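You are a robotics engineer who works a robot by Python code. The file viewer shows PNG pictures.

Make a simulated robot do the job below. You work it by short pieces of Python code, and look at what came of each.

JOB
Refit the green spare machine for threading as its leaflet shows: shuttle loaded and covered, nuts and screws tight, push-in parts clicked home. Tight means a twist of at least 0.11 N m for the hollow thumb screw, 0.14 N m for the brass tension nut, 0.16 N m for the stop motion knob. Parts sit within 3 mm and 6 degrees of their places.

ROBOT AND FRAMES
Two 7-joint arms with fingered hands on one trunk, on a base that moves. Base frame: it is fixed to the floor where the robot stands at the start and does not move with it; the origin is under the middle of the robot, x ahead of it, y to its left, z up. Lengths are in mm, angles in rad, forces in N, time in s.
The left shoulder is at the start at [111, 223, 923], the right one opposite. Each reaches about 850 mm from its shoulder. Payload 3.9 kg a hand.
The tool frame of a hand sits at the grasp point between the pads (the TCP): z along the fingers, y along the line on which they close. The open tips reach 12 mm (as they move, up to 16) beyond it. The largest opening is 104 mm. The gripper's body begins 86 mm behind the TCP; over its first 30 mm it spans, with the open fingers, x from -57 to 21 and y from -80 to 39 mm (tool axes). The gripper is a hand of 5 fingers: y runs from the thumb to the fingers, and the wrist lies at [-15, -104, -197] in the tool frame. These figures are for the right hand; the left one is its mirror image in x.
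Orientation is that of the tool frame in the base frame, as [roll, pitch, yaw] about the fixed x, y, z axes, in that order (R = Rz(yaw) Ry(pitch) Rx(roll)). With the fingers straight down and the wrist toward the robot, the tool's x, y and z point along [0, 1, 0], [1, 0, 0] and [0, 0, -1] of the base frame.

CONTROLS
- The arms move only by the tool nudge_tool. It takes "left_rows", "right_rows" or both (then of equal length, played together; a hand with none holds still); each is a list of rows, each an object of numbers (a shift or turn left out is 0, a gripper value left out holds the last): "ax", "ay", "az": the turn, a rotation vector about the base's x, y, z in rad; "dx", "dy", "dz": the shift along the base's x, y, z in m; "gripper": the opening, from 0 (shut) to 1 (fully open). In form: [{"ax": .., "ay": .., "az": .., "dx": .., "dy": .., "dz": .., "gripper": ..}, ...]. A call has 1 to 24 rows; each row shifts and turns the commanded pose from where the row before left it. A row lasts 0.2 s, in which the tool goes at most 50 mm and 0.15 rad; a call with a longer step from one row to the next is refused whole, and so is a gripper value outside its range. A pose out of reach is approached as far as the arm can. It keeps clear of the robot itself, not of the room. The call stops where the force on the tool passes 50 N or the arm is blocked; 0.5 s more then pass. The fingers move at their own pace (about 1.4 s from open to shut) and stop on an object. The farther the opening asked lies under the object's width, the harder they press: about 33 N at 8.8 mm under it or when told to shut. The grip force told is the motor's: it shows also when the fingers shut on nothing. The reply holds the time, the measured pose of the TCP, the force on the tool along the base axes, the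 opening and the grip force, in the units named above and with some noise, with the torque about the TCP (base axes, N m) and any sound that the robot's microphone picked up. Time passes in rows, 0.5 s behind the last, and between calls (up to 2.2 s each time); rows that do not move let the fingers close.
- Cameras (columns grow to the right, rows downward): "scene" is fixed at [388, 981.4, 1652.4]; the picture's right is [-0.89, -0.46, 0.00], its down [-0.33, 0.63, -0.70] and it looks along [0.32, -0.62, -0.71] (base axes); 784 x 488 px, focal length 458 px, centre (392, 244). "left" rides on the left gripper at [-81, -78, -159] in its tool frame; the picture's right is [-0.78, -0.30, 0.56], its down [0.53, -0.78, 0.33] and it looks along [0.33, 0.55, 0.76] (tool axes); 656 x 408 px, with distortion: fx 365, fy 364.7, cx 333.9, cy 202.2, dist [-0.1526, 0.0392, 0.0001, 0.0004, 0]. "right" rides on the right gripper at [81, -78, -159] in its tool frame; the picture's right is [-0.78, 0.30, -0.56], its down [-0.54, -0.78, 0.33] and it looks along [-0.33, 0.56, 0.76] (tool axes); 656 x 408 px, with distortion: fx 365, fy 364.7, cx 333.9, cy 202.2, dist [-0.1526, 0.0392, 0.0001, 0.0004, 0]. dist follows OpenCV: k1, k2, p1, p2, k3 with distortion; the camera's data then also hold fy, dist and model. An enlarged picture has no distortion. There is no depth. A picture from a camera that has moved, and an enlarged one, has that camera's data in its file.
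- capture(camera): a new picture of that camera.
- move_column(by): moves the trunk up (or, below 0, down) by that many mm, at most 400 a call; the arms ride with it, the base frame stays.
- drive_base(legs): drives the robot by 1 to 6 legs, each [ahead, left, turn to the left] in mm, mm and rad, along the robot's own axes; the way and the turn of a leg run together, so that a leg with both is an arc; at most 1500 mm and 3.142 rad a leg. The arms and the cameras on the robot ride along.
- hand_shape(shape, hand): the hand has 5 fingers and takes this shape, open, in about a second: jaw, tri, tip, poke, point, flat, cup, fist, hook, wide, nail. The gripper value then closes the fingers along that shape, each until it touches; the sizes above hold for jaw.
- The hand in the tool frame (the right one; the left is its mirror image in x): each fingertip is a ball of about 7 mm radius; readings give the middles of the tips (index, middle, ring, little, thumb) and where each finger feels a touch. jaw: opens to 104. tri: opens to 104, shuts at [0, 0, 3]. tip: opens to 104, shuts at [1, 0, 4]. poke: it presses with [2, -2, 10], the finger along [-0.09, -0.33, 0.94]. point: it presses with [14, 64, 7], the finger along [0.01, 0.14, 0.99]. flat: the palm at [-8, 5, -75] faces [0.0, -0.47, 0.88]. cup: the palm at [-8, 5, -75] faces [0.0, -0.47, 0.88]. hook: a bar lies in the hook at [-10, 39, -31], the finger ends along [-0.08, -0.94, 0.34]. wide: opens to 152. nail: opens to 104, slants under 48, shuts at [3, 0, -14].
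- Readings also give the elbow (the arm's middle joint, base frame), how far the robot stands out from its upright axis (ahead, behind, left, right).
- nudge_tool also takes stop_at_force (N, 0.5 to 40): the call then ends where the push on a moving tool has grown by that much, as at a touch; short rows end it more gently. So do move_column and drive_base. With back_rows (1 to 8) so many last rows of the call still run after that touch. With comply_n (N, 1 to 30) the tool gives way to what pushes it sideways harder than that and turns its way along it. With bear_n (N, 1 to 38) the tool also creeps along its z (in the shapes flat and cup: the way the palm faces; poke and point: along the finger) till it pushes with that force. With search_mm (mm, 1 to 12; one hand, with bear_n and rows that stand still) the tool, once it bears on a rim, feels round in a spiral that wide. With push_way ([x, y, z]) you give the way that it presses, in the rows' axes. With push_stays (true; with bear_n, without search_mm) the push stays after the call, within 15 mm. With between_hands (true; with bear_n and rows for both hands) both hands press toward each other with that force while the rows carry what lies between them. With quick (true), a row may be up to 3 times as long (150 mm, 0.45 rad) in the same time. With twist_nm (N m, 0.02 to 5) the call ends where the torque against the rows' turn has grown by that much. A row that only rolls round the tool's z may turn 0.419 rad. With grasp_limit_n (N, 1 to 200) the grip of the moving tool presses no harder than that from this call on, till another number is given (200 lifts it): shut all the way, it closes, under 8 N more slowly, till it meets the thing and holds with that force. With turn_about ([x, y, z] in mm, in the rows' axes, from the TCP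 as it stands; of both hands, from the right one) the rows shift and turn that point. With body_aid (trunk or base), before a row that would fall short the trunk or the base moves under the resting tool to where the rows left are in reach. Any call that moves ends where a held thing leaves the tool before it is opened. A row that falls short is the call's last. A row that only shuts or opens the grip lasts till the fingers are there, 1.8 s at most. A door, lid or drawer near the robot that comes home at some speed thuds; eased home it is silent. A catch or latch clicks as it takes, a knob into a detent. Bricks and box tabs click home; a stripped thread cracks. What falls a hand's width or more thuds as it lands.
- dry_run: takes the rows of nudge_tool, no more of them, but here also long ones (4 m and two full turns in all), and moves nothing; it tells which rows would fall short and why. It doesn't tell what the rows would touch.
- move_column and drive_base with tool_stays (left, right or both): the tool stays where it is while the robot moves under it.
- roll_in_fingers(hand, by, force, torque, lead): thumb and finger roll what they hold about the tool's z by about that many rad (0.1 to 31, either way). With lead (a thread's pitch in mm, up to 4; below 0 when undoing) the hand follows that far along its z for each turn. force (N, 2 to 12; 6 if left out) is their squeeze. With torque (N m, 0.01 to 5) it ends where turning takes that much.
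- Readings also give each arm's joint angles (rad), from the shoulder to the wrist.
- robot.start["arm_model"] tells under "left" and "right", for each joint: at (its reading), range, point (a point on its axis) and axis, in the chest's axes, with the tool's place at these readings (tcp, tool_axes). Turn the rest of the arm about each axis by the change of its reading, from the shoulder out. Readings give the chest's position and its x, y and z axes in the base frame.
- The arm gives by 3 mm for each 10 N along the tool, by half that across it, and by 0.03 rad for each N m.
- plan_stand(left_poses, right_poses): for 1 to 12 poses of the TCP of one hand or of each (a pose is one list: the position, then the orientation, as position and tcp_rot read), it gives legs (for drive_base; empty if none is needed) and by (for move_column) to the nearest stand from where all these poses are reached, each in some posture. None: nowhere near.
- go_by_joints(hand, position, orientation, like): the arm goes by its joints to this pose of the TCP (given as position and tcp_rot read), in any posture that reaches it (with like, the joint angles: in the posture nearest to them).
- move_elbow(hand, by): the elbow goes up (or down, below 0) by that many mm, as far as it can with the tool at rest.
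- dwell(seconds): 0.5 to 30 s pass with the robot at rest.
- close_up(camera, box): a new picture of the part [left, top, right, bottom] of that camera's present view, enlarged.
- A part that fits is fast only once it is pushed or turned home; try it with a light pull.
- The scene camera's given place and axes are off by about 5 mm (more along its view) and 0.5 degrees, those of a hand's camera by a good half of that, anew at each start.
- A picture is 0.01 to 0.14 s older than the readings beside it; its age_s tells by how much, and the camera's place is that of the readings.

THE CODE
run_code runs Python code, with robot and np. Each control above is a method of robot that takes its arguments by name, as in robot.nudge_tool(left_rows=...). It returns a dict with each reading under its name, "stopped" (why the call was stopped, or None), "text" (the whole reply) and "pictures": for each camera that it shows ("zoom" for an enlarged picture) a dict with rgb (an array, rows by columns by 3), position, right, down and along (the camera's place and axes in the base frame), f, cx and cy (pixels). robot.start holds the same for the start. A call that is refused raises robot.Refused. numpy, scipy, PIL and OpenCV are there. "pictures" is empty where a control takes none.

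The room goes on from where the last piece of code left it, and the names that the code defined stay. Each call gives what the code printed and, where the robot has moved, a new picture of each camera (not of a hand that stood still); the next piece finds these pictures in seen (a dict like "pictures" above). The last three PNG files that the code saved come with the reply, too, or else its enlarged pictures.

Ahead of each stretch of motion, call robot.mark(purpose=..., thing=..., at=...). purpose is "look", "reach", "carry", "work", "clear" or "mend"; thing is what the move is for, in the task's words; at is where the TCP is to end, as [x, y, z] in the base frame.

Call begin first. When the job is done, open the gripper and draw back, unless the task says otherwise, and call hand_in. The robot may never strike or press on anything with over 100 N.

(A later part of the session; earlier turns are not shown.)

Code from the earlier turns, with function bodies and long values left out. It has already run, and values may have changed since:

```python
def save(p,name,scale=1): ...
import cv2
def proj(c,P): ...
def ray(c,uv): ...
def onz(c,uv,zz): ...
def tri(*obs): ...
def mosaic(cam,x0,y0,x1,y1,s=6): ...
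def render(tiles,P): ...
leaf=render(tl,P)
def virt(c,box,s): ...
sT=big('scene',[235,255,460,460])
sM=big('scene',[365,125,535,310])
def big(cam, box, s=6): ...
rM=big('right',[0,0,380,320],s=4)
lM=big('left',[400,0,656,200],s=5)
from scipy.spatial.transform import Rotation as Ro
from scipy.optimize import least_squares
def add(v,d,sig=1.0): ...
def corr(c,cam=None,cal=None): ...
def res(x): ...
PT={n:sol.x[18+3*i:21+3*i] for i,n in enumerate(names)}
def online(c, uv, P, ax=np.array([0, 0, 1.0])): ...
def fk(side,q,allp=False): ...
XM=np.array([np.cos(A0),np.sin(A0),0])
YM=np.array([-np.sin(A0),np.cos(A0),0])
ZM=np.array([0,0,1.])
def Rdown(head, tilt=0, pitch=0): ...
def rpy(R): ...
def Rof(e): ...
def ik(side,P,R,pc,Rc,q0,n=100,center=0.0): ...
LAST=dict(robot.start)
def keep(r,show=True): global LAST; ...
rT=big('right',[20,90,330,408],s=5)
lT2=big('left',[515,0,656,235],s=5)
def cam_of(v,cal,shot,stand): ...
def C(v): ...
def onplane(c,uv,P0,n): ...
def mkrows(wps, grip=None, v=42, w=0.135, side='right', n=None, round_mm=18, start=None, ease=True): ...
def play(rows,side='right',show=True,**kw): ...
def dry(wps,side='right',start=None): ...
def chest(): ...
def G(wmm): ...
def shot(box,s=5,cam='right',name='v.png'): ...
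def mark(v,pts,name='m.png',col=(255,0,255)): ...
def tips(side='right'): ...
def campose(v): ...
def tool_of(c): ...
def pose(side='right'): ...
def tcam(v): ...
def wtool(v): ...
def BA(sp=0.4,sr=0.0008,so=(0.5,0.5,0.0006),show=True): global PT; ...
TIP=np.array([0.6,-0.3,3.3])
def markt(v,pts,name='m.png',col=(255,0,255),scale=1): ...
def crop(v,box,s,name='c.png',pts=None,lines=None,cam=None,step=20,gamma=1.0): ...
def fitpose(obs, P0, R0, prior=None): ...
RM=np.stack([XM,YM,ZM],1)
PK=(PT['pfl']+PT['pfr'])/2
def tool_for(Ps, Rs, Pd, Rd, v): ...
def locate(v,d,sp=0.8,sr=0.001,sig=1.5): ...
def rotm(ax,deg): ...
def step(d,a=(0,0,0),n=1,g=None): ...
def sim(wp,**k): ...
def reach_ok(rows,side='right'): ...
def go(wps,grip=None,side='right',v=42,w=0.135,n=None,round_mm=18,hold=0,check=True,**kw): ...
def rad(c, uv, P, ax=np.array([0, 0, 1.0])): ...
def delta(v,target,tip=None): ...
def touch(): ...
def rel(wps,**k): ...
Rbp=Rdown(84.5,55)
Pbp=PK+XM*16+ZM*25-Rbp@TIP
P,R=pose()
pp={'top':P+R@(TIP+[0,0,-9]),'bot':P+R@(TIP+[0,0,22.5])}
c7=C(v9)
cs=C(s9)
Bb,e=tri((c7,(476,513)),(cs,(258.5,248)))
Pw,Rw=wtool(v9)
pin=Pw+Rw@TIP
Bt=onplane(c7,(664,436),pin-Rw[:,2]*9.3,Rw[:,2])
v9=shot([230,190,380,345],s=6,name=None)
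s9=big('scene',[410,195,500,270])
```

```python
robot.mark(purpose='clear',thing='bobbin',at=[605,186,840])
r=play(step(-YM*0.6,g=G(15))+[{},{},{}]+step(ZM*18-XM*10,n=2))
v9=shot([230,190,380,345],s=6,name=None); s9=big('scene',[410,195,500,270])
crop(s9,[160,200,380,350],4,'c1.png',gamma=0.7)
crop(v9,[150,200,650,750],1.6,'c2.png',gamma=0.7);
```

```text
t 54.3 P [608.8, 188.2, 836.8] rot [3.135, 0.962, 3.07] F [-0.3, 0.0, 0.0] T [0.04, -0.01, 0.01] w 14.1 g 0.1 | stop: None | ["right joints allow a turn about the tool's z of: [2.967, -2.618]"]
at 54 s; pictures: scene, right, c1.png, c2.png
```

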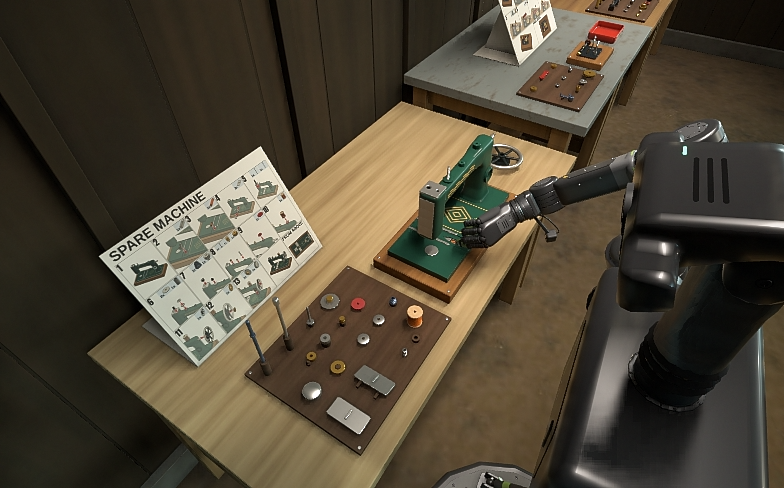

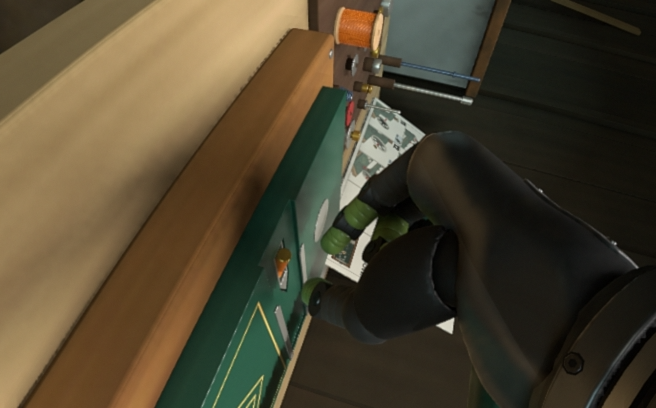

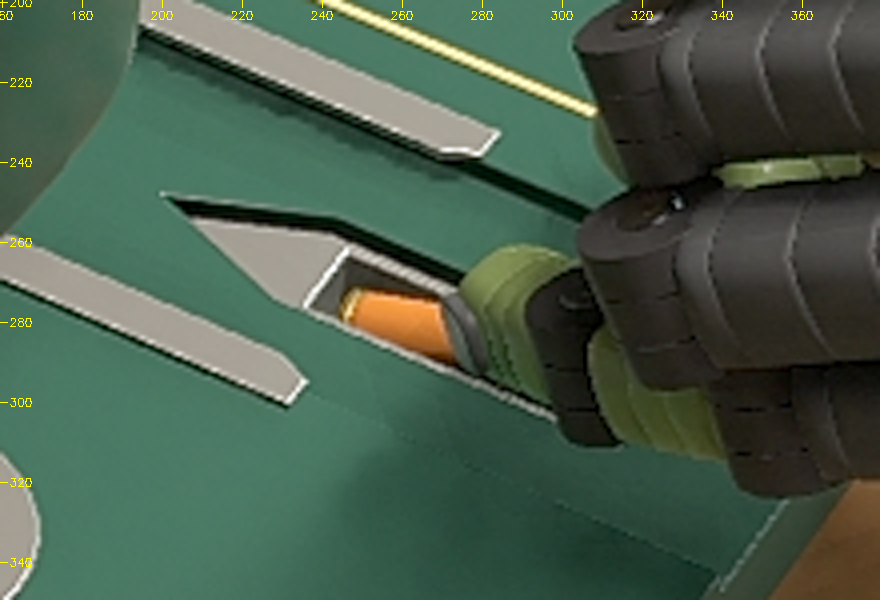

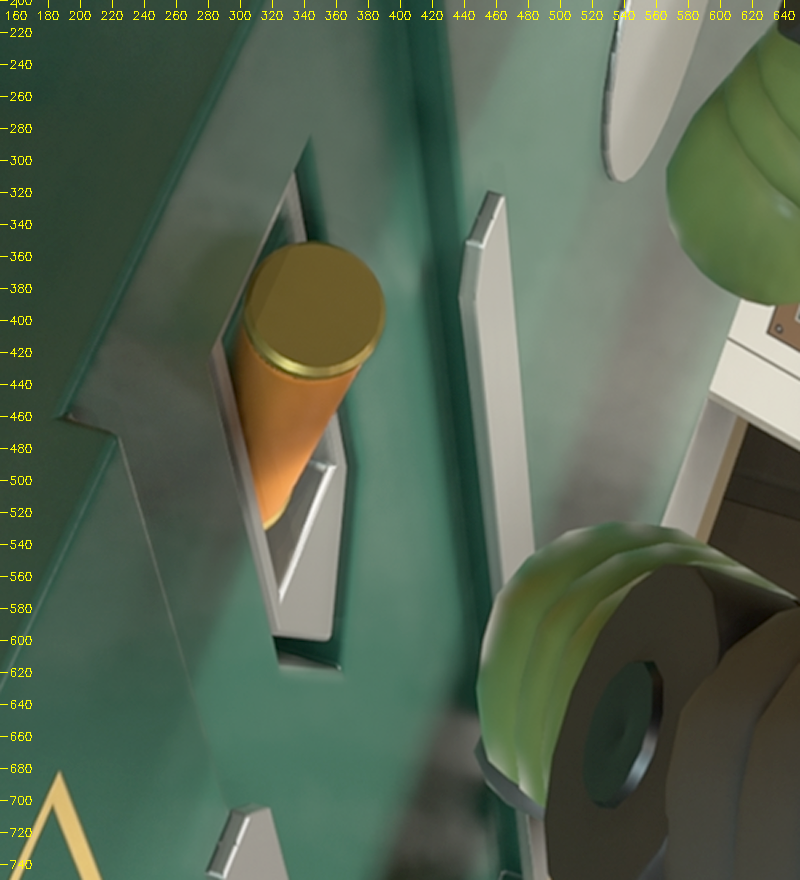

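```python
locate(v9,dict(pfr=(281,418),ptip=(365,618),pfl=(344,284),crt=(224,472),crb=(188,460),gfl=(187,684)))
c7=C(v9); cs=C(s9)
Bb,e=tri((c7,(291,503)),(cs,(249,280))); print('low end',(RM.T@(Bb-PK)).round(1),e)
for y in (0,0.5,1): print(RM.T@(onplane(c7,(348,391),PK+YM*y,YM)-PK))
print(rad(c7,(348,351),onplane(c7,(348,391),PK+YM*0.5,YM),XM))
Pw,Rw=wtool(v9); print('pinch',(RM.T@(Pw+Rw@TIP-PK)).round(1))
```

```text
shot [ 0.3675  0.0686  0.0474  0.     -0.0002  0.0002] res px [-0.1  3.1 -0.8 -1.9 -0.2  0.6  0.4 -1.5  1.9 -2.7 -1.4  2.4]
low end [34.7  0.2 -6.1] [0.1 0.1]
[6.00438981 0.         2.72263784]
[7.03826717 0.5        2.43026254]
[8.07214453 1.         2.13788723]
(0.6, -7.0)
pinch [ 8.4  0.6 26.2]
at 54 s; pictures: none, as the robot has not moved
```

```python
robot.mark(purpose='mend',thing='bobbin',at=[601,180,820])
IX=np.array([1,6.8,4.])
d0=delta(v9,PK+XM*-4.5+YM*0.2+ZM*9.0,IX); print(d0)
P,R=pose()
rows=mkrows([(P+d0*[1,1,0.4],R),(P+d0,R)],grip=0.0,v=8,round_mm=2)+[{}]+step(XM*7.5,n=4)
r=play(rows,stop_at_force=2.5); touch()
v9=shot([230,190,380,345],s=6,name=None); s9=big('scene',[410,195,500,270])
crop(s9,[160,200,380,350],4,'c1.png',gamma=0.7)
crop(v9,[300,200,800,750],1.6,'c2.png',gamma=0.7);
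```

```text
[-13.73732745  -6.25441398 -16.51984571]
t 57.0 P [601.7, 180.4, 821.2] rot [3.133, 0.958, 3.069] F [0.0, 0.7, 0.7] T [0.01, 0.02, -0.01] w 0.0 g 6.7 | stop: None | ["right joints allow a turn about the tool's z of: [2.967, -2.443]"]
   tips [[1.5, 3.3, 3.6], [-0.8, -5.9, 4.2]] touch None
at 62 s; pictures: scene, right, c1.png, c2.png
```

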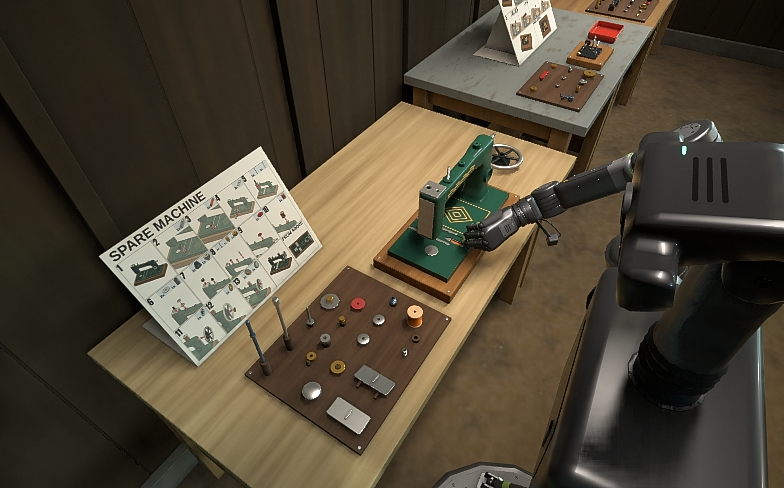

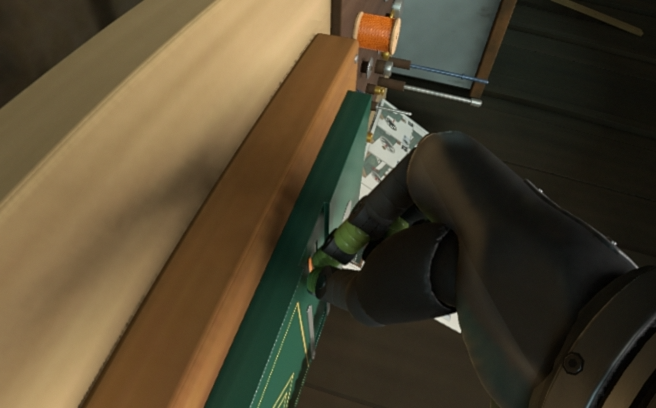

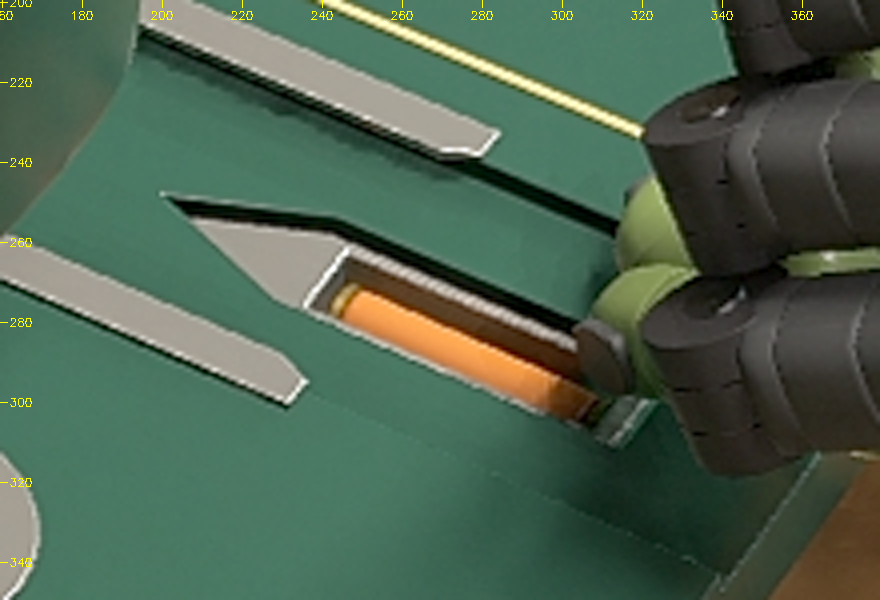

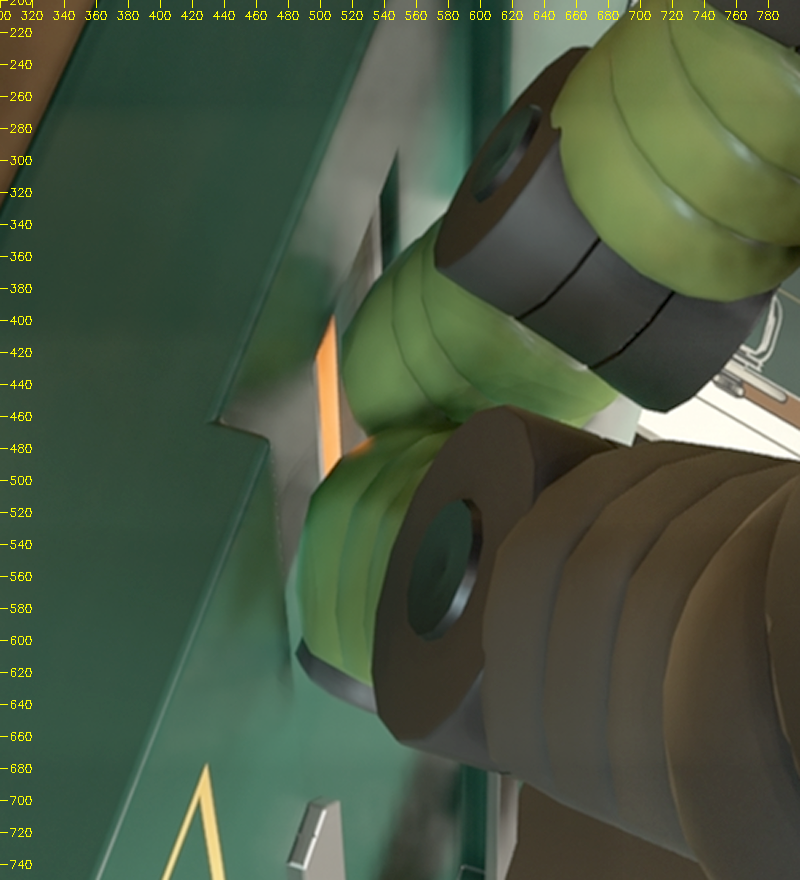

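```python
crop(lT2,[520,860,900,1210],2.5,'c1.png',gamma=0.8)
crop(sT,[530,640,980,1090],2.2,'c2.png',gamma=0.8)
im=np.concatenate([cv2.resize(leaf[150:585,1260:2050],None,fx=1.7,fy=1.7,interpolation=cv2.INTER_CUBIC),cv2.resize(leaf[1030:1465,1260:2050],None,fx=1.7,fy=1.7,interpolation=cv2.INTER_CUBIC)]); save(im,'c3.png')
```

```text
at 62 s; pictures: c1.png, c2.png, c3.png
```

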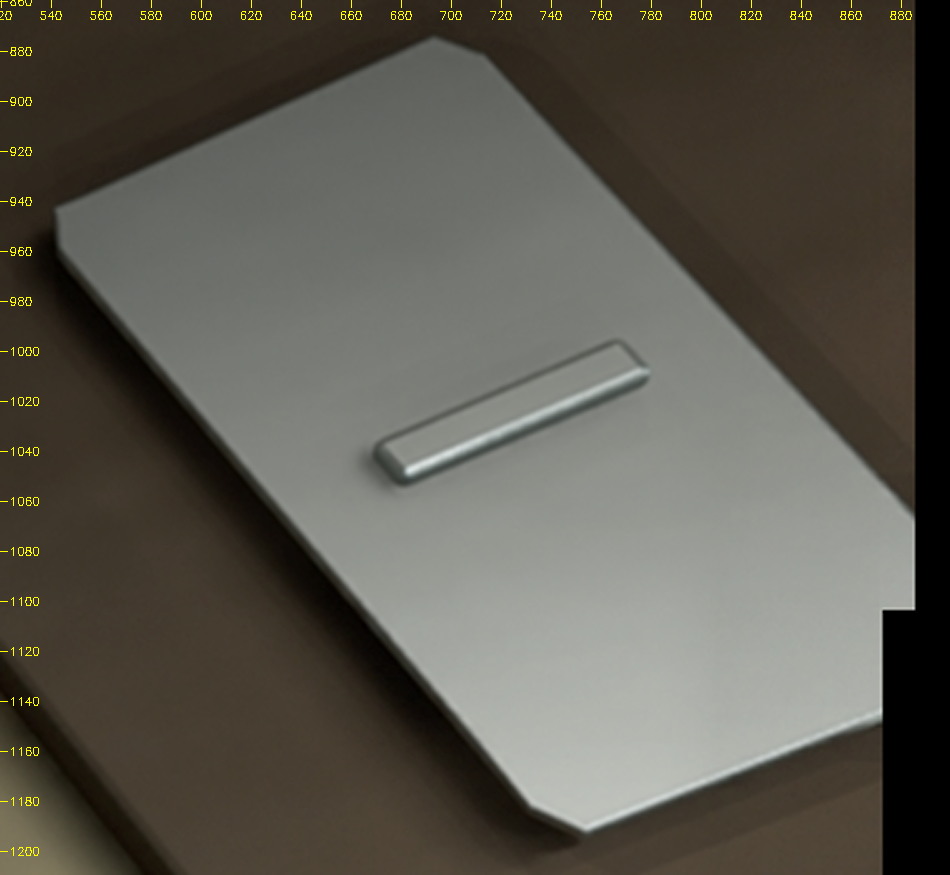

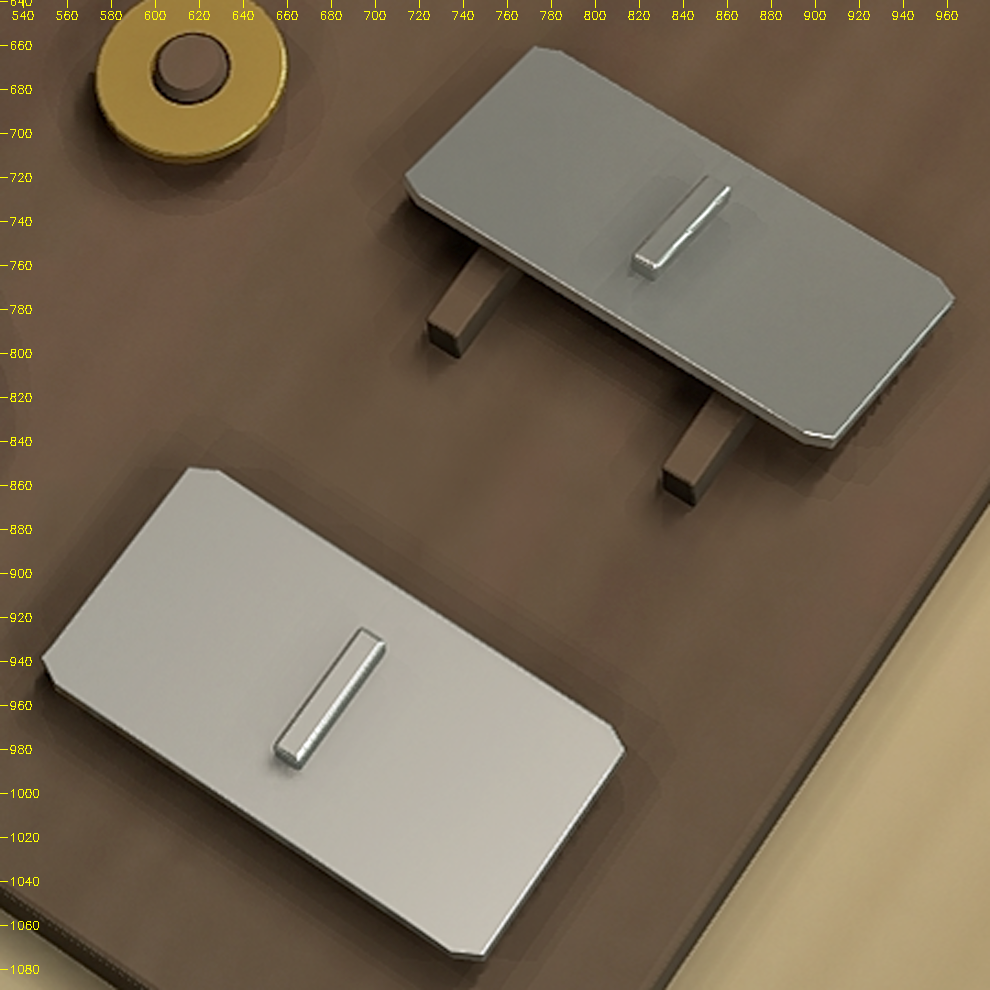

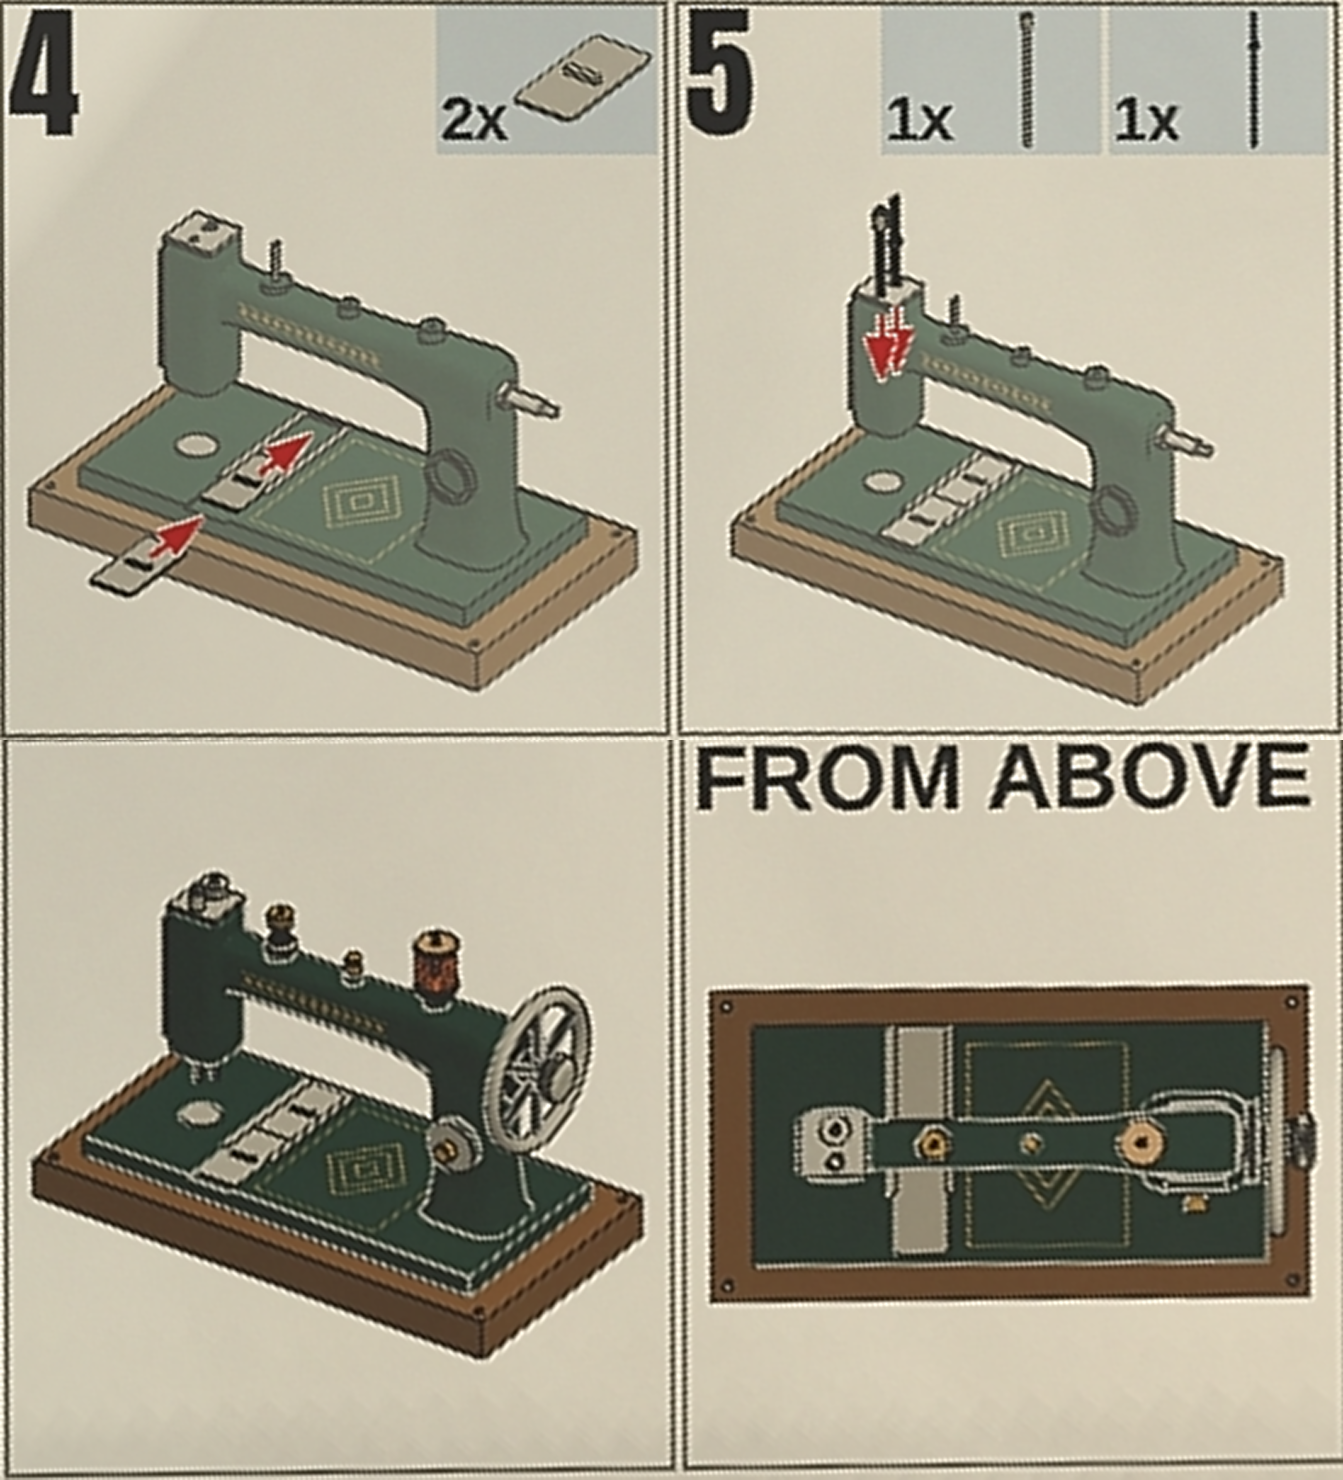

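```python
def octa(L,W,c): return dict(FL=(L/2,W/2-c,0),LF=(L/2-c,W/2,0),FR=(L/2,-W/2+c,0),RF=(L/2-c,-W/2,0),NL=(-L/2,W/2-c,0),LN=(-L/2+c,W/2,0),NR=(-L/2,-W/2+c,0),RN=(-L/2+c,-W/2,0))
o2=[(C(rT),dict(FL=(534,830),LF=(517,838),FR=(658,907),RF=(656,922),NL=(270,1098),LN=(276,1079),NR=(414,1177),RN=(433,1168))),
(C(lT2),dict(FL=(542,943),LF=(543,957),FR=(694,874),RF=(714,882),LN=(732,1181),NL=(755,1192))),
(C(sT),dict(FL=(549,938),LF=(555,950),FR=(616,852),RF=(630,853),RN=(807,969),NR=(813,980),NL=(750,1073),LN=(735,1072)))]
def f(x):
    m=octa(*x[6:]); R=RM@Ro.from_rotvec(x[3:6]).as_matrix()
    return np.concatenate([proj(c,x[:3]+R@np.array(m[k]))-uv for c,d in o2 for k,uv in d.items()])
s=least_squares(f,[640,686,779,0,0,0,79,39,3],x_scale='jac'); print(s.x.round(3),np.abs(s.fun).max())
PLD=s.x[6:]; PL=octa(*PLD); P2=s.x[:3]; R2=RM@Ro.from_rotvec(s.x[3:6]).as_matrix()
o1=[(C(rT),dict(FL=(846,1018),LF=(827,1027),FR=(946,1090),RF=(943,1105),NL=(627,1291),LN=(631,1273),NR=(746,1360),RN=(760,1351))),
(C(sT),dict(FL=(714,719),LF=(720,728),FR=(773,660),RF=(785,662),RN=(956,765),NR=(963,775),NL=(908,838),LN=(896,837)))]
P1,R1=fitpose([(c,PL[k],uv,1) for c,d in o1 for k,uv in d.items()],np.array([631,597,776.]),RM); print(P1.round(1),Ro.from_matrix(RM.T@R1).as_euler('xyz',degrees=True).round(1))
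for k in ['LF','RF','LN','RN']: print(k,(P1+R1@np.array(PL[k])).round(1))
print('tray screws z',PT['tfl'][2])
cm=C(rM); cl=C(lM); csm=C(sM)
print('rail L start',[ (RM.T@(p-PK)).round(1) for p in [tri((cm,(638,612)),(cl,(563,675)),(csm,(503,719)))[0],tri((cm,(653,619)),(cl,(575,670)),(csm,(507,715)))[0]]])
print('rail R start',[ (RM.T@(p-PK)).round(1) for p in [tri((cm,(760,700)),(cl,(719,587)),(csm,(555,653)))[0],tri((cm,(751,695)),(cl,(707,594)),(csm,(550,658)))[0]]])
for k in ['clt','clb','crt','crb','bfl','bbl']: print(k,(RM.T@(PT[k]-PK)).round(1))
for uv in [(419,438),(523,373)]: print('stop',(RM.T@(onz(cl,uv,812)-PK)).round(1))
print('head bottom',online(csm,(400,681),onz(csm,(415,473),985)))
```

```text
[639.746 685.895 779.871   0.01   -0.001   0.001  78.987  40.075   2.899] 4.63330327623521
res [-0.4  2.4  2.7 -3.6 -2.4  0.1  2.  -0.3  1.9 -0.1 -3.5  1.1 -1.4 -2.5  2.   1.2  2.   0.  -2.1  0.2  0.2  1.8 -0.4 -0.9  3.1  0.2 -1.1 -0.4  0.3 -0.9  0.3
  1. ]
[630.9 597.2 778.8] [17.6  0.3  0.1]
LF [669.1 612.7 784.6]
RF [665.5 574.7 772.5]
LN [596.3 619.6 785. ]
RN [592.6 581.6 772.9]
tray screws z 770.4507338252074
rail L start [array([30.8, 23.5,  4.8]), array([31.7, 19.4,  3.4])]
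rail R start [array([ 31.2, -23.9,   4.3]), array([ 31.5, -20.5,   3.6])]
clt [-17.5  20.1   3. ]
clb [-17.6  19.6  -0. ]
crt [-17.8 -20.7   3.1]
crb [-17.2 -20.2  -0.1]
bfl [-17.8 120.2   3.2]
bbl [151.  121.1   3.1]
stop [147.7  18.4   3. ]
stop [147.1 -17.9   3. ]
head bottom (array([659. , 264.5, 876.8]), 0.35)
at 62 s; pictures: none, as the robot has not moved
```

```python
robot.mark(purpose='clear',thing='bobbin',at=[590,215,865])
r=go([([594,183,845],None),([590,215,868],Rdown(84.5,48))],v=30)
r=keep(robot.hand_shape(shape='nail',hand='right'))
Rp=Rdown(84.5,0); Pp=P2-XM*12
robot.mark(purpose='reach',thing='slide plate',at=[float(x) for x in Pp.round()])
wp=[([595,350,880],Rdown(84.5,35)),([615,560,860],Rdown(84.5,5)),(Pp+[0,0,32],Rp)]
r=go(wp,grip=G(48)); touch()
```

```text
t 64.6 P [590.6, 215.2, 868.3] rot [-3.136, 0.839, 3.056] F [0.5, -1.0, -0.6] T [-0.01, 0.04, 0.03] w 0.0 g 7.3 | stop: None | ["right joints allow a turn about the tool's z of: [1.222, -2.793]"]
  err [-0.7 -0.2 -0.3] [-0.005 -0.001  0.005] q [1.038, 1.864, -1.627, 1.95, -0.11, 0.494, 0.178] elb [202.7, 119.3, 1190.4]
t 65.8 P [591.0, 215.6, 867.5] rot [-3.137, 0.84, 3.056] F [0.1, -0.9, 0.3] T [0.0, 0.01, 0.0] w 94.9 g 0.1 | stop: None | []
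t 69.9 P [630.4, 688.6, 811.7] rot [-3.138, -0.003, 3.047] F [0.0, -0.3, -0.9] T [0.02, 0.01, 0.03] w 48.9 g 0.1 | stop: None | ["right joints allow a turn about the tool's z of: [0.524, -6.283]"]
  err [ 1.9  1.  -0.2] [-0.004  0.005 -0.001] q [0.742, 0.347, -0.915, 1.819, -2.087, 1.342, 2.719] elb [474.3, 341.5, 916.0]
   tips [[0.4, 30.8, -13.8], [0.0, -31.6, -13.5]] touch None
at 70 s; pictures: scene, right
```

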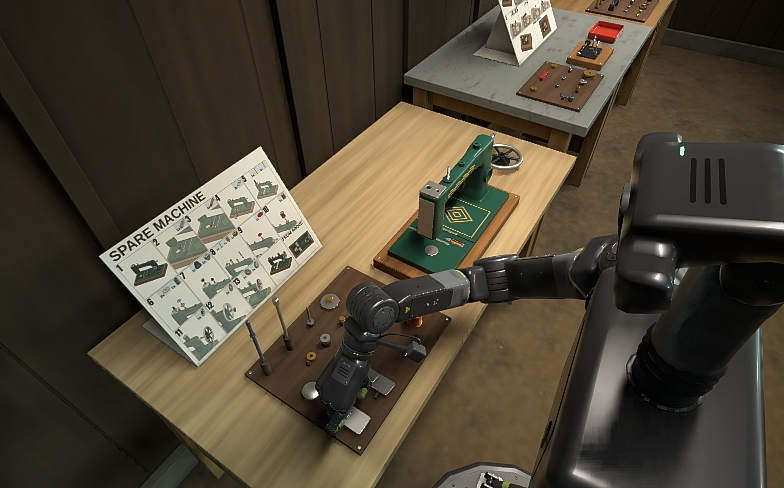

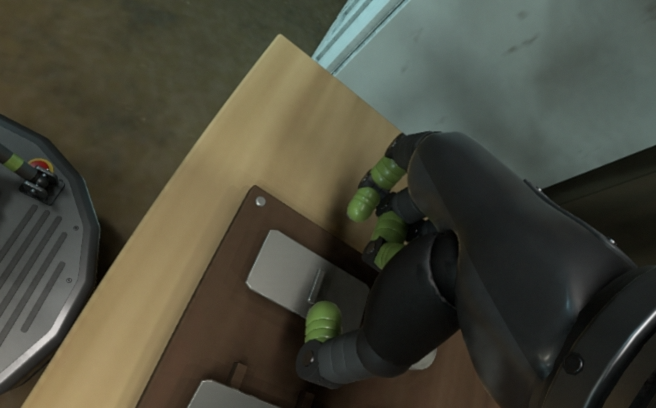

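```python
va=shot([190,150,420,390],s=5,name=None); mark(va,{**{k:P2+R2@np.array(p) for k,p in PL.items()},**tips()})
sa=big('scene',[290,360,420,450]); save(sa,'s.png')
```

```text
FL [946.9 706.8]; LF [936.2 677.2]; FR [877.6 960.6]; RF [853.2 974.4]; NL [453.2 406.5]; LN [482.8 398.9]; NR [328.2 665.8]; RN [339.5 702.2]; ix [901.1 317.5]; mi [1113.8  570.9]; th [727.7 863. ];
at 70 s; pictures: m.png, s.png
```

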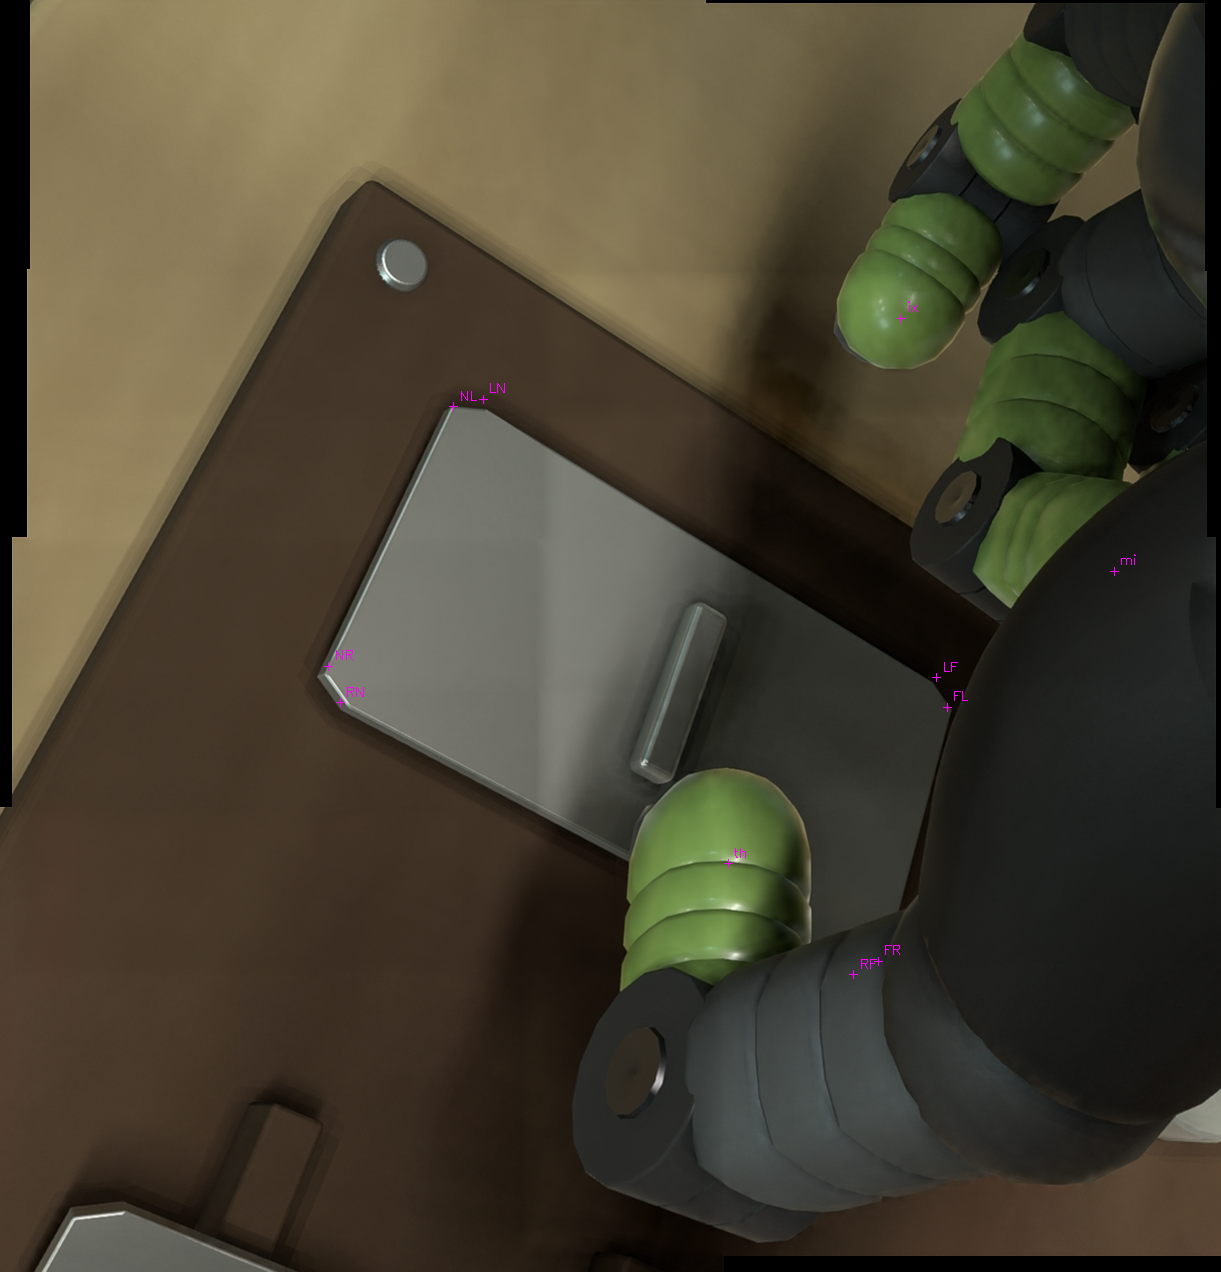

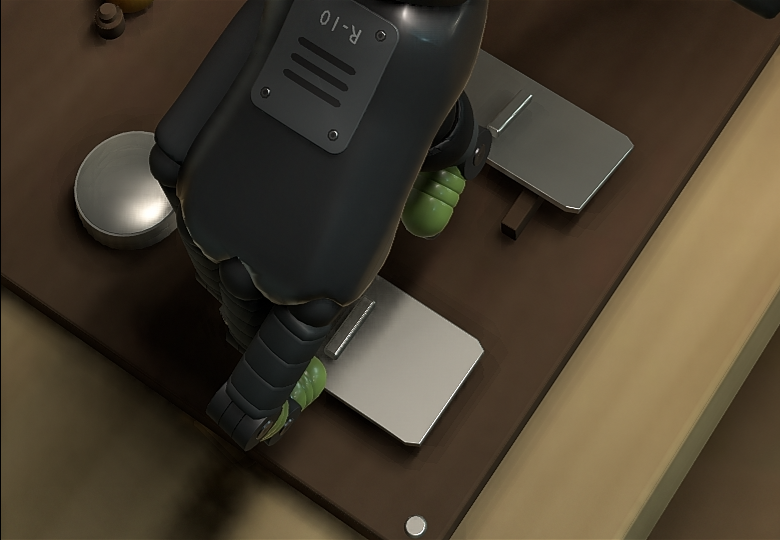

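```python
ta=tcam(va); ex=np.array([1.,0,0]); print(LAST['right_fingertips'])
for n,uv,x in [('mDIP',(957,497),-1),('mDIP low',(912,548),-1),('mPIP',(1028,270),-1),('tIP',(636,1072),11),('tIP low',(573,1110),11),('iDIP',(925,150),8),('iball',(900,308),0.4),('inail',(836,332),3),('tball',(722,858),0),('tnail',(645,808),3)]: print(n,onplane(ta,uv,ex*x,ex).round(1))
PT.update({'q2'+k:P2+R2@np.array(p) for k,p in PL.items()})
locate(va,dict(tfl=(404,263),q2NL=(454,407),q2LN=(487,410),q2NR=(325,674),q2RN=(349,705),q2LF=(932,682),q2FL=(951,712)),sig=3)
ca=C(va)
for uv in [(454,407),(487,410),(325,674),(349,705),(932,682),(951,712)]: print((RM.T@(onz(ca,uv,779.9)-P2)).round(1))
print('thick',online(ca,(341,710),onz(ca,(349,705),779.9)),'rib',online(ca,(645,763),onz(ca,(632,768),779.9)))
```

```text
[[0.4, 30.8, -13.8], [-8.6, -4.2, -47.4], [-24.8, -7.0, -55.5], [-36.2, -8.1, -62.6], [0.0, -31.6, -13.5]]
mDIP [ -1.    3.7 -31.7]
mDIP low [ -1.   -0.7 -26.6]
mPIP [ -1.   30.7 -33. ]
tIP [ 11.  -54.1 -29.1]
tIP low [ 11.  -57.  -21.3]
iDIP [  8.   46.9 -20.5]
iball [  0.4  33.  -12.5]
inail [ 3.  30.9 -4.7]
tball [  0.  -30.7 -11.8]
tnail [  3.  -25.8   0.7]
shot [-0.1835 -0.6363 -0.329   0.0002  0.     -0.    ] res px [ 0.3 -0.   1.2  5.  -2.3 -5.6  5.6 -2.6 -7.1  2.7  5.4 -0.1 -2.9 -0.6]
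[-39.9  17.6   0. ]
[-36.   19.6   0. ]
[-40.  -17.8   0. ]
[-36.1 -19.5   0. ]
[35.9 19.7  0. ]
[40.1 17.4  0. ]
thick (array([602. , 669.9, 777.4]), 0.19) rib (array([637.3, 675.6, 783. ]), 0.21)
at 70 s; pictures: none, as the robot has not moved
```

```python
NT=np.array([0.6,0,-13.0])
d=delta(va,P2-XM*12+[0,0,-0.2],NT); print(d)
r=rel([(d*[1,1,0.5],None),(d,None)],v=14,round_mm=3,check=False,stop_at_force=3)
r=play([{'gripper':0.0}],grasp_limit_n=9); touch()
robot.mark(purpose='carry',thing='slide plate',at=[570,189,797])
r=rel([((0,0,22),None)],v=10,check=False); touch()
vh=shot([230,170,420,350],s=5,name='v.png'); sa=big('scene',[290,360,420,450]); save(sa,'s.png')
```

```text
[ -1.00258117  -1.20419779 -45.38629058]
t 72.1 P [628.1, 687.3, 766.1] rot [-3.138, -0.003, 3.047] F [-0.2, 0.5, -0.5] T [-0.03, 0.01, -0.02] w 48.9 g 0.0 | stop: None | ["right joints allow a turn about the tool's z of: [0.524, -6.283]"]
  err [-1.5 -1.   0.2]  q [0.675, 0.353, -0.941, 1.751, -2.122, 1.253, 2.641] elb [457.6, 343.1, 904.3]
t 73.6 P [628.7, 687.1, 769.1] rot [-3.139, -0.001, 3.045] F [0.3, -2.3, 5.5] T [-0.02, 0.02, 0.0] w 32.9 g 4.5 | stop: None | ["right joints allow a turn about the tool's z of: [0.524, -6.283]"]
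   tips [[1.8, 22.1, -13.8], [0.8, -24.7, -15.1]] touch [[1.8, 18.5, -10.5], None, None, None, [0.7, -21.0, -11.2]]
t 74.8 P [628.4, 687.0, 788.4] rot [-3.138, -0.003, 3.045] F [0.5, -0.2, -1.7] T [0.03, 0.02, -0.03] w 32.3 g 4.8 | stop: None | ["right joints allow a turn about the tool's z of: [0.524, -6.283]"]
  err [ 0.3 -1.2 -3.4]  q [0.702, 0.353, -0.925, 1.791, -2.11, 1.299, 2.681] elb [464.7, 340.9, 906.9]
   tips [[1.8, 22.1, -13.8], [1.0, -23.0, -14.3]] touch [[-0.6, 18.4, -9.1], None, None, None, [3.6, -20.2, -9.2]]
at 75 s; pictures: scene, right, v.png, s.png
```

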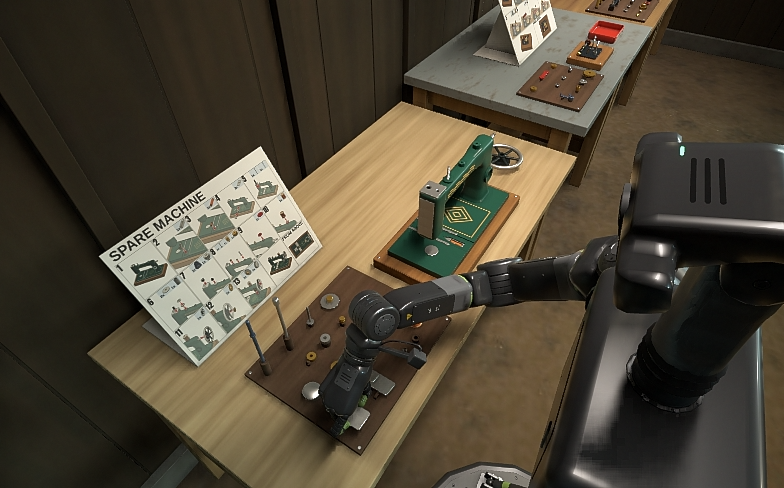

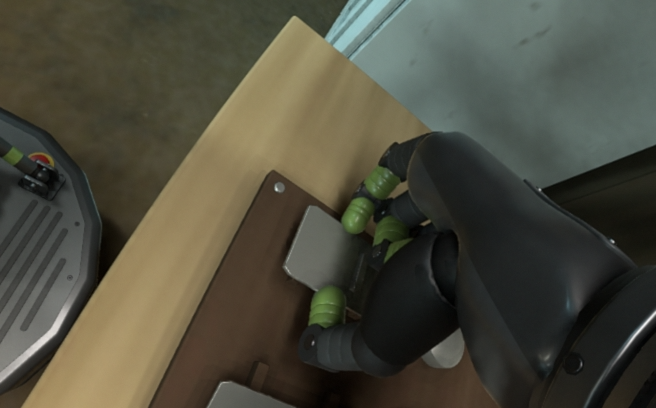

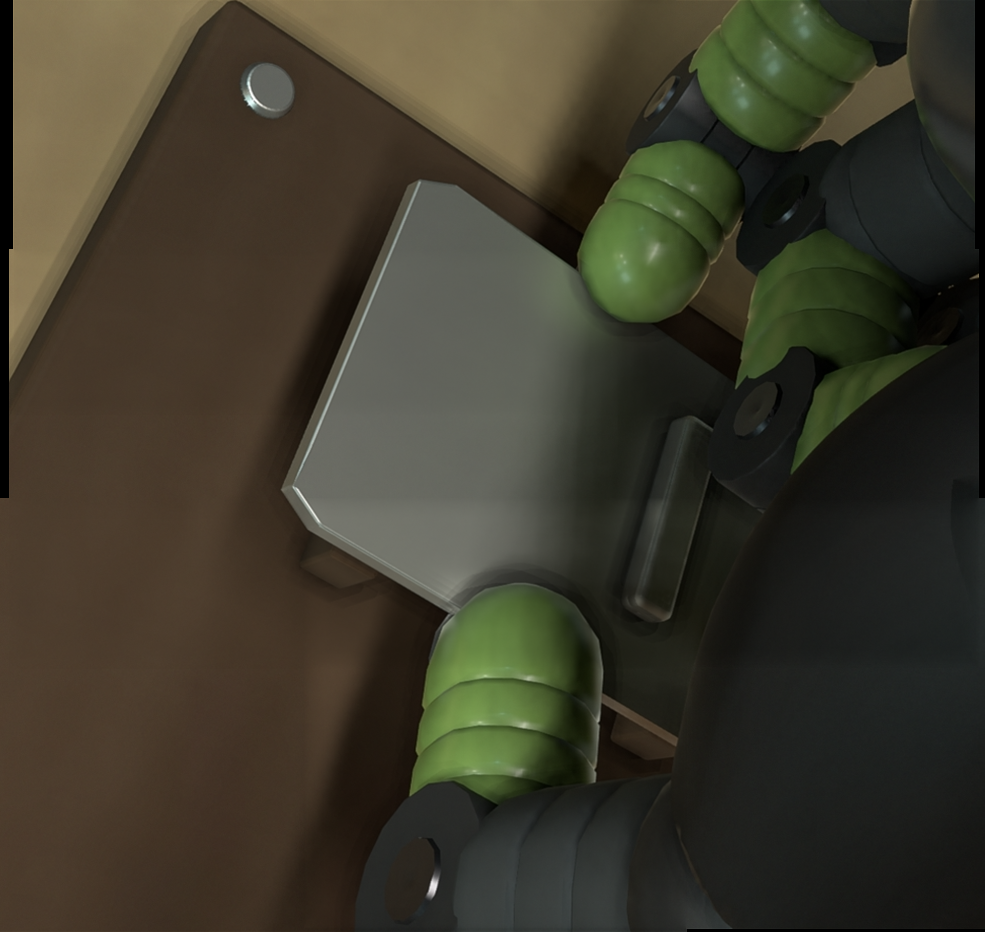

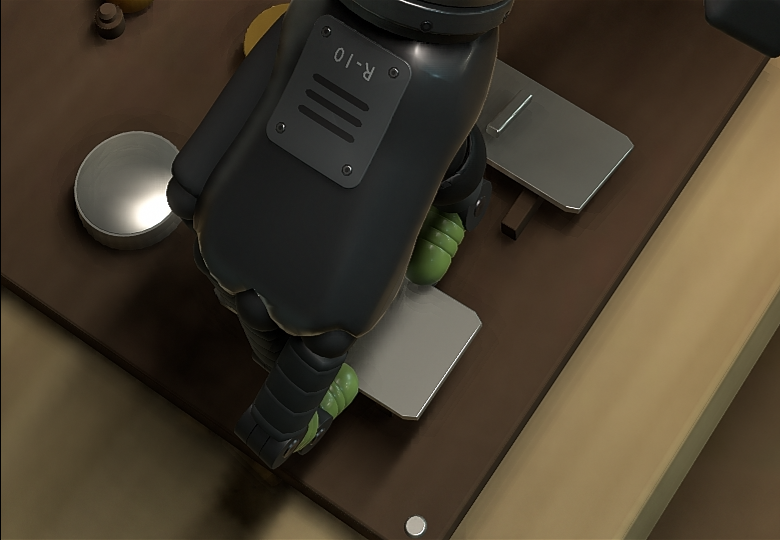

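```python
PL=octa(80,39.2,3.2); PL['NL']=(-40,17.6,0); PL['NR']=(-40,-17.6,0); PL['FL']=(40,17.6,0); PL['FR']=(40,-17.6,0)
for k,sx,sy in [('LF',1,1),('RF',1,-1),('LN',-1,1),('RN',-1,-1)]: PL[k]=(36*sx,19.6*sy,0)
locate(vh,dict(tfl=(270,88)))
ch=C(vh); cs=C(sa)
Ps,Rs=fitpose([(ch,PL['NL'],(418,181),2),(ch,PL['LN'],(459,186),2),(ch,PL['NR'],(294,485),2),(ch,PL['RN'],(322,527),2),(cs,PL['NL'],(417,417),1.5),(cs,PL['LN'],(404,415),1.5),(cs,PL['NR'],(481,321),1.5),(cs,PL['RN'],(476,311),1.5),(ch,(-1.7,-11.5,3),(640,603),5),(ch,(-1.7,11.5,3),(681,419),5)],P2+[0,0,20],RM)
print((Ps).round(1),Ro.from_matrix(RM.T@Rs).as_euler('xyz',degrees=True).round(1),(Ps+Rs@np.array([40,0,-2.5])).round(1))
Pw,Rw=wtool(vh); print('tips in plate',[(Rs.T@(Pw+Rw@np.array(LAST['right_fingertips'][k])-Ps)).round(1) for k in (0,4)])
```

```text
shot [-0.2323 -1.541  -0.0996  0.0005 -0.0001  0.0001] res px [-0.1 -0.6]
res [ 0.9 -0.2 -1.8  0.2  0.4  0.3 -0.3 -0.7 -0.  -0.8 -0.9 -0.2  0.4  0.3 -0.8 -0.6 -1.4  1.3  1.6 -1.4]
[639.6 685.7 797.4] [0.1 4.4 0.6] [679.1 682.3 791.9]
tips in plate [array([-13.8,  21.6,   4.5]), array([-13.6, -23.5,   5.3])]
at 75 s; pictures: none, as the robot has not moved
```

```python
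CH=PK-YM*0.3   # channel centre line, floor level
Rd=RM@Ro.from_euler('xyz',[0,3,0],degrees=True).as_matrix()
Pt,Rt=tool_for(Ps,Rs,CH+XM*-19+ZM*14,Rd,vh); print(Pt)
wp=[([615,670,835],None),([575,330,838],None),(Pt+[0,0,22],Rt),(Pt,Rt)]
r=go(wp); touch()
```

```text
[570.63631473 187.57936865 814.06132306]
t 79.0 P [569.0, 191.2, 814.1] rot [-3.135, 0.019, 3.034] F [-0.3, 0.5, -0.1] T [0.02, -0.01, 0.0] w 32.2 g 5.6 | stop: None | ["right joints allow a turn about the tool's z of: [3.84, -4.887]"]
  err [-2.6  2.8 -0.3] [0.002 0.004 0.003] q [0.04, 1.468, -0.307, 1.517, -0.984, 1.248, 1.421] elb [286.2, 115.8, 1111.6]
   tips [[1.8, 22.1, -13.8], [1.0, -23.0, -14.3]] touch [[-0.8, 20.0, -9.3], None, None, None, [3.6, -19.7, -8.8]]
at 79 s; pictures: scene, right
```

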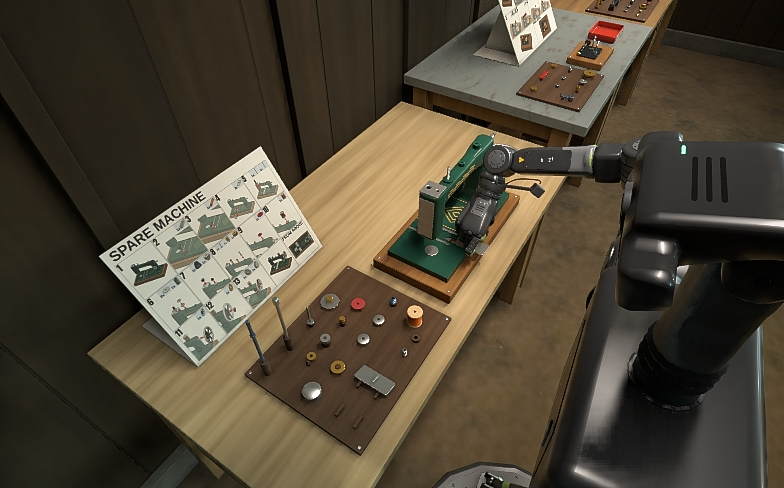

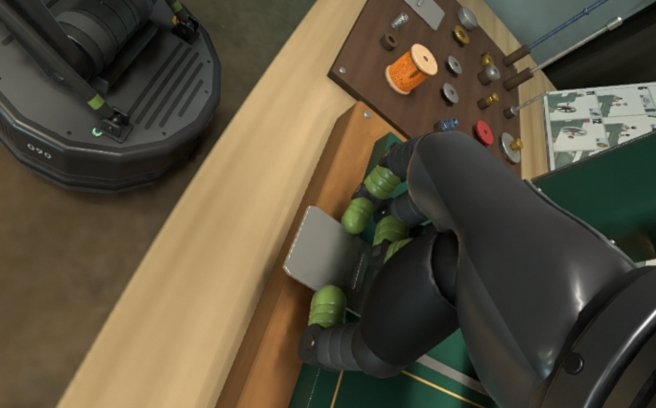

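```python
vh2=shot([250,50,480,408],s=5,name=None); mark(vh2,{k:PT[k] for k in ['sfl','tfr','gfl','bfl','spool','crt','clt','pfl','pfr','bee']})
sa=big('scene',[430,205,510,270]); crop(sa,[100,100,400,370],3,'s.png',gamma=0.7,pts={k:PT[k] for k in ['clt','clb','crt','crb']});
```

```text
sfl [622.5 364.2]; tfr [496.  136.2]; gfl [ 535.  1545.8]; bfl [740.9 453.3]; spool [925.7  65.5]; crt [ 467.3 1376.5]; clt [ 568.7 1041.3]; pfl [ 635.7 1215.1]; pfr [ 606.9 1332. ]; bee [1071.5  394.8];
at 79 s; pictures: m.png, s.png
```

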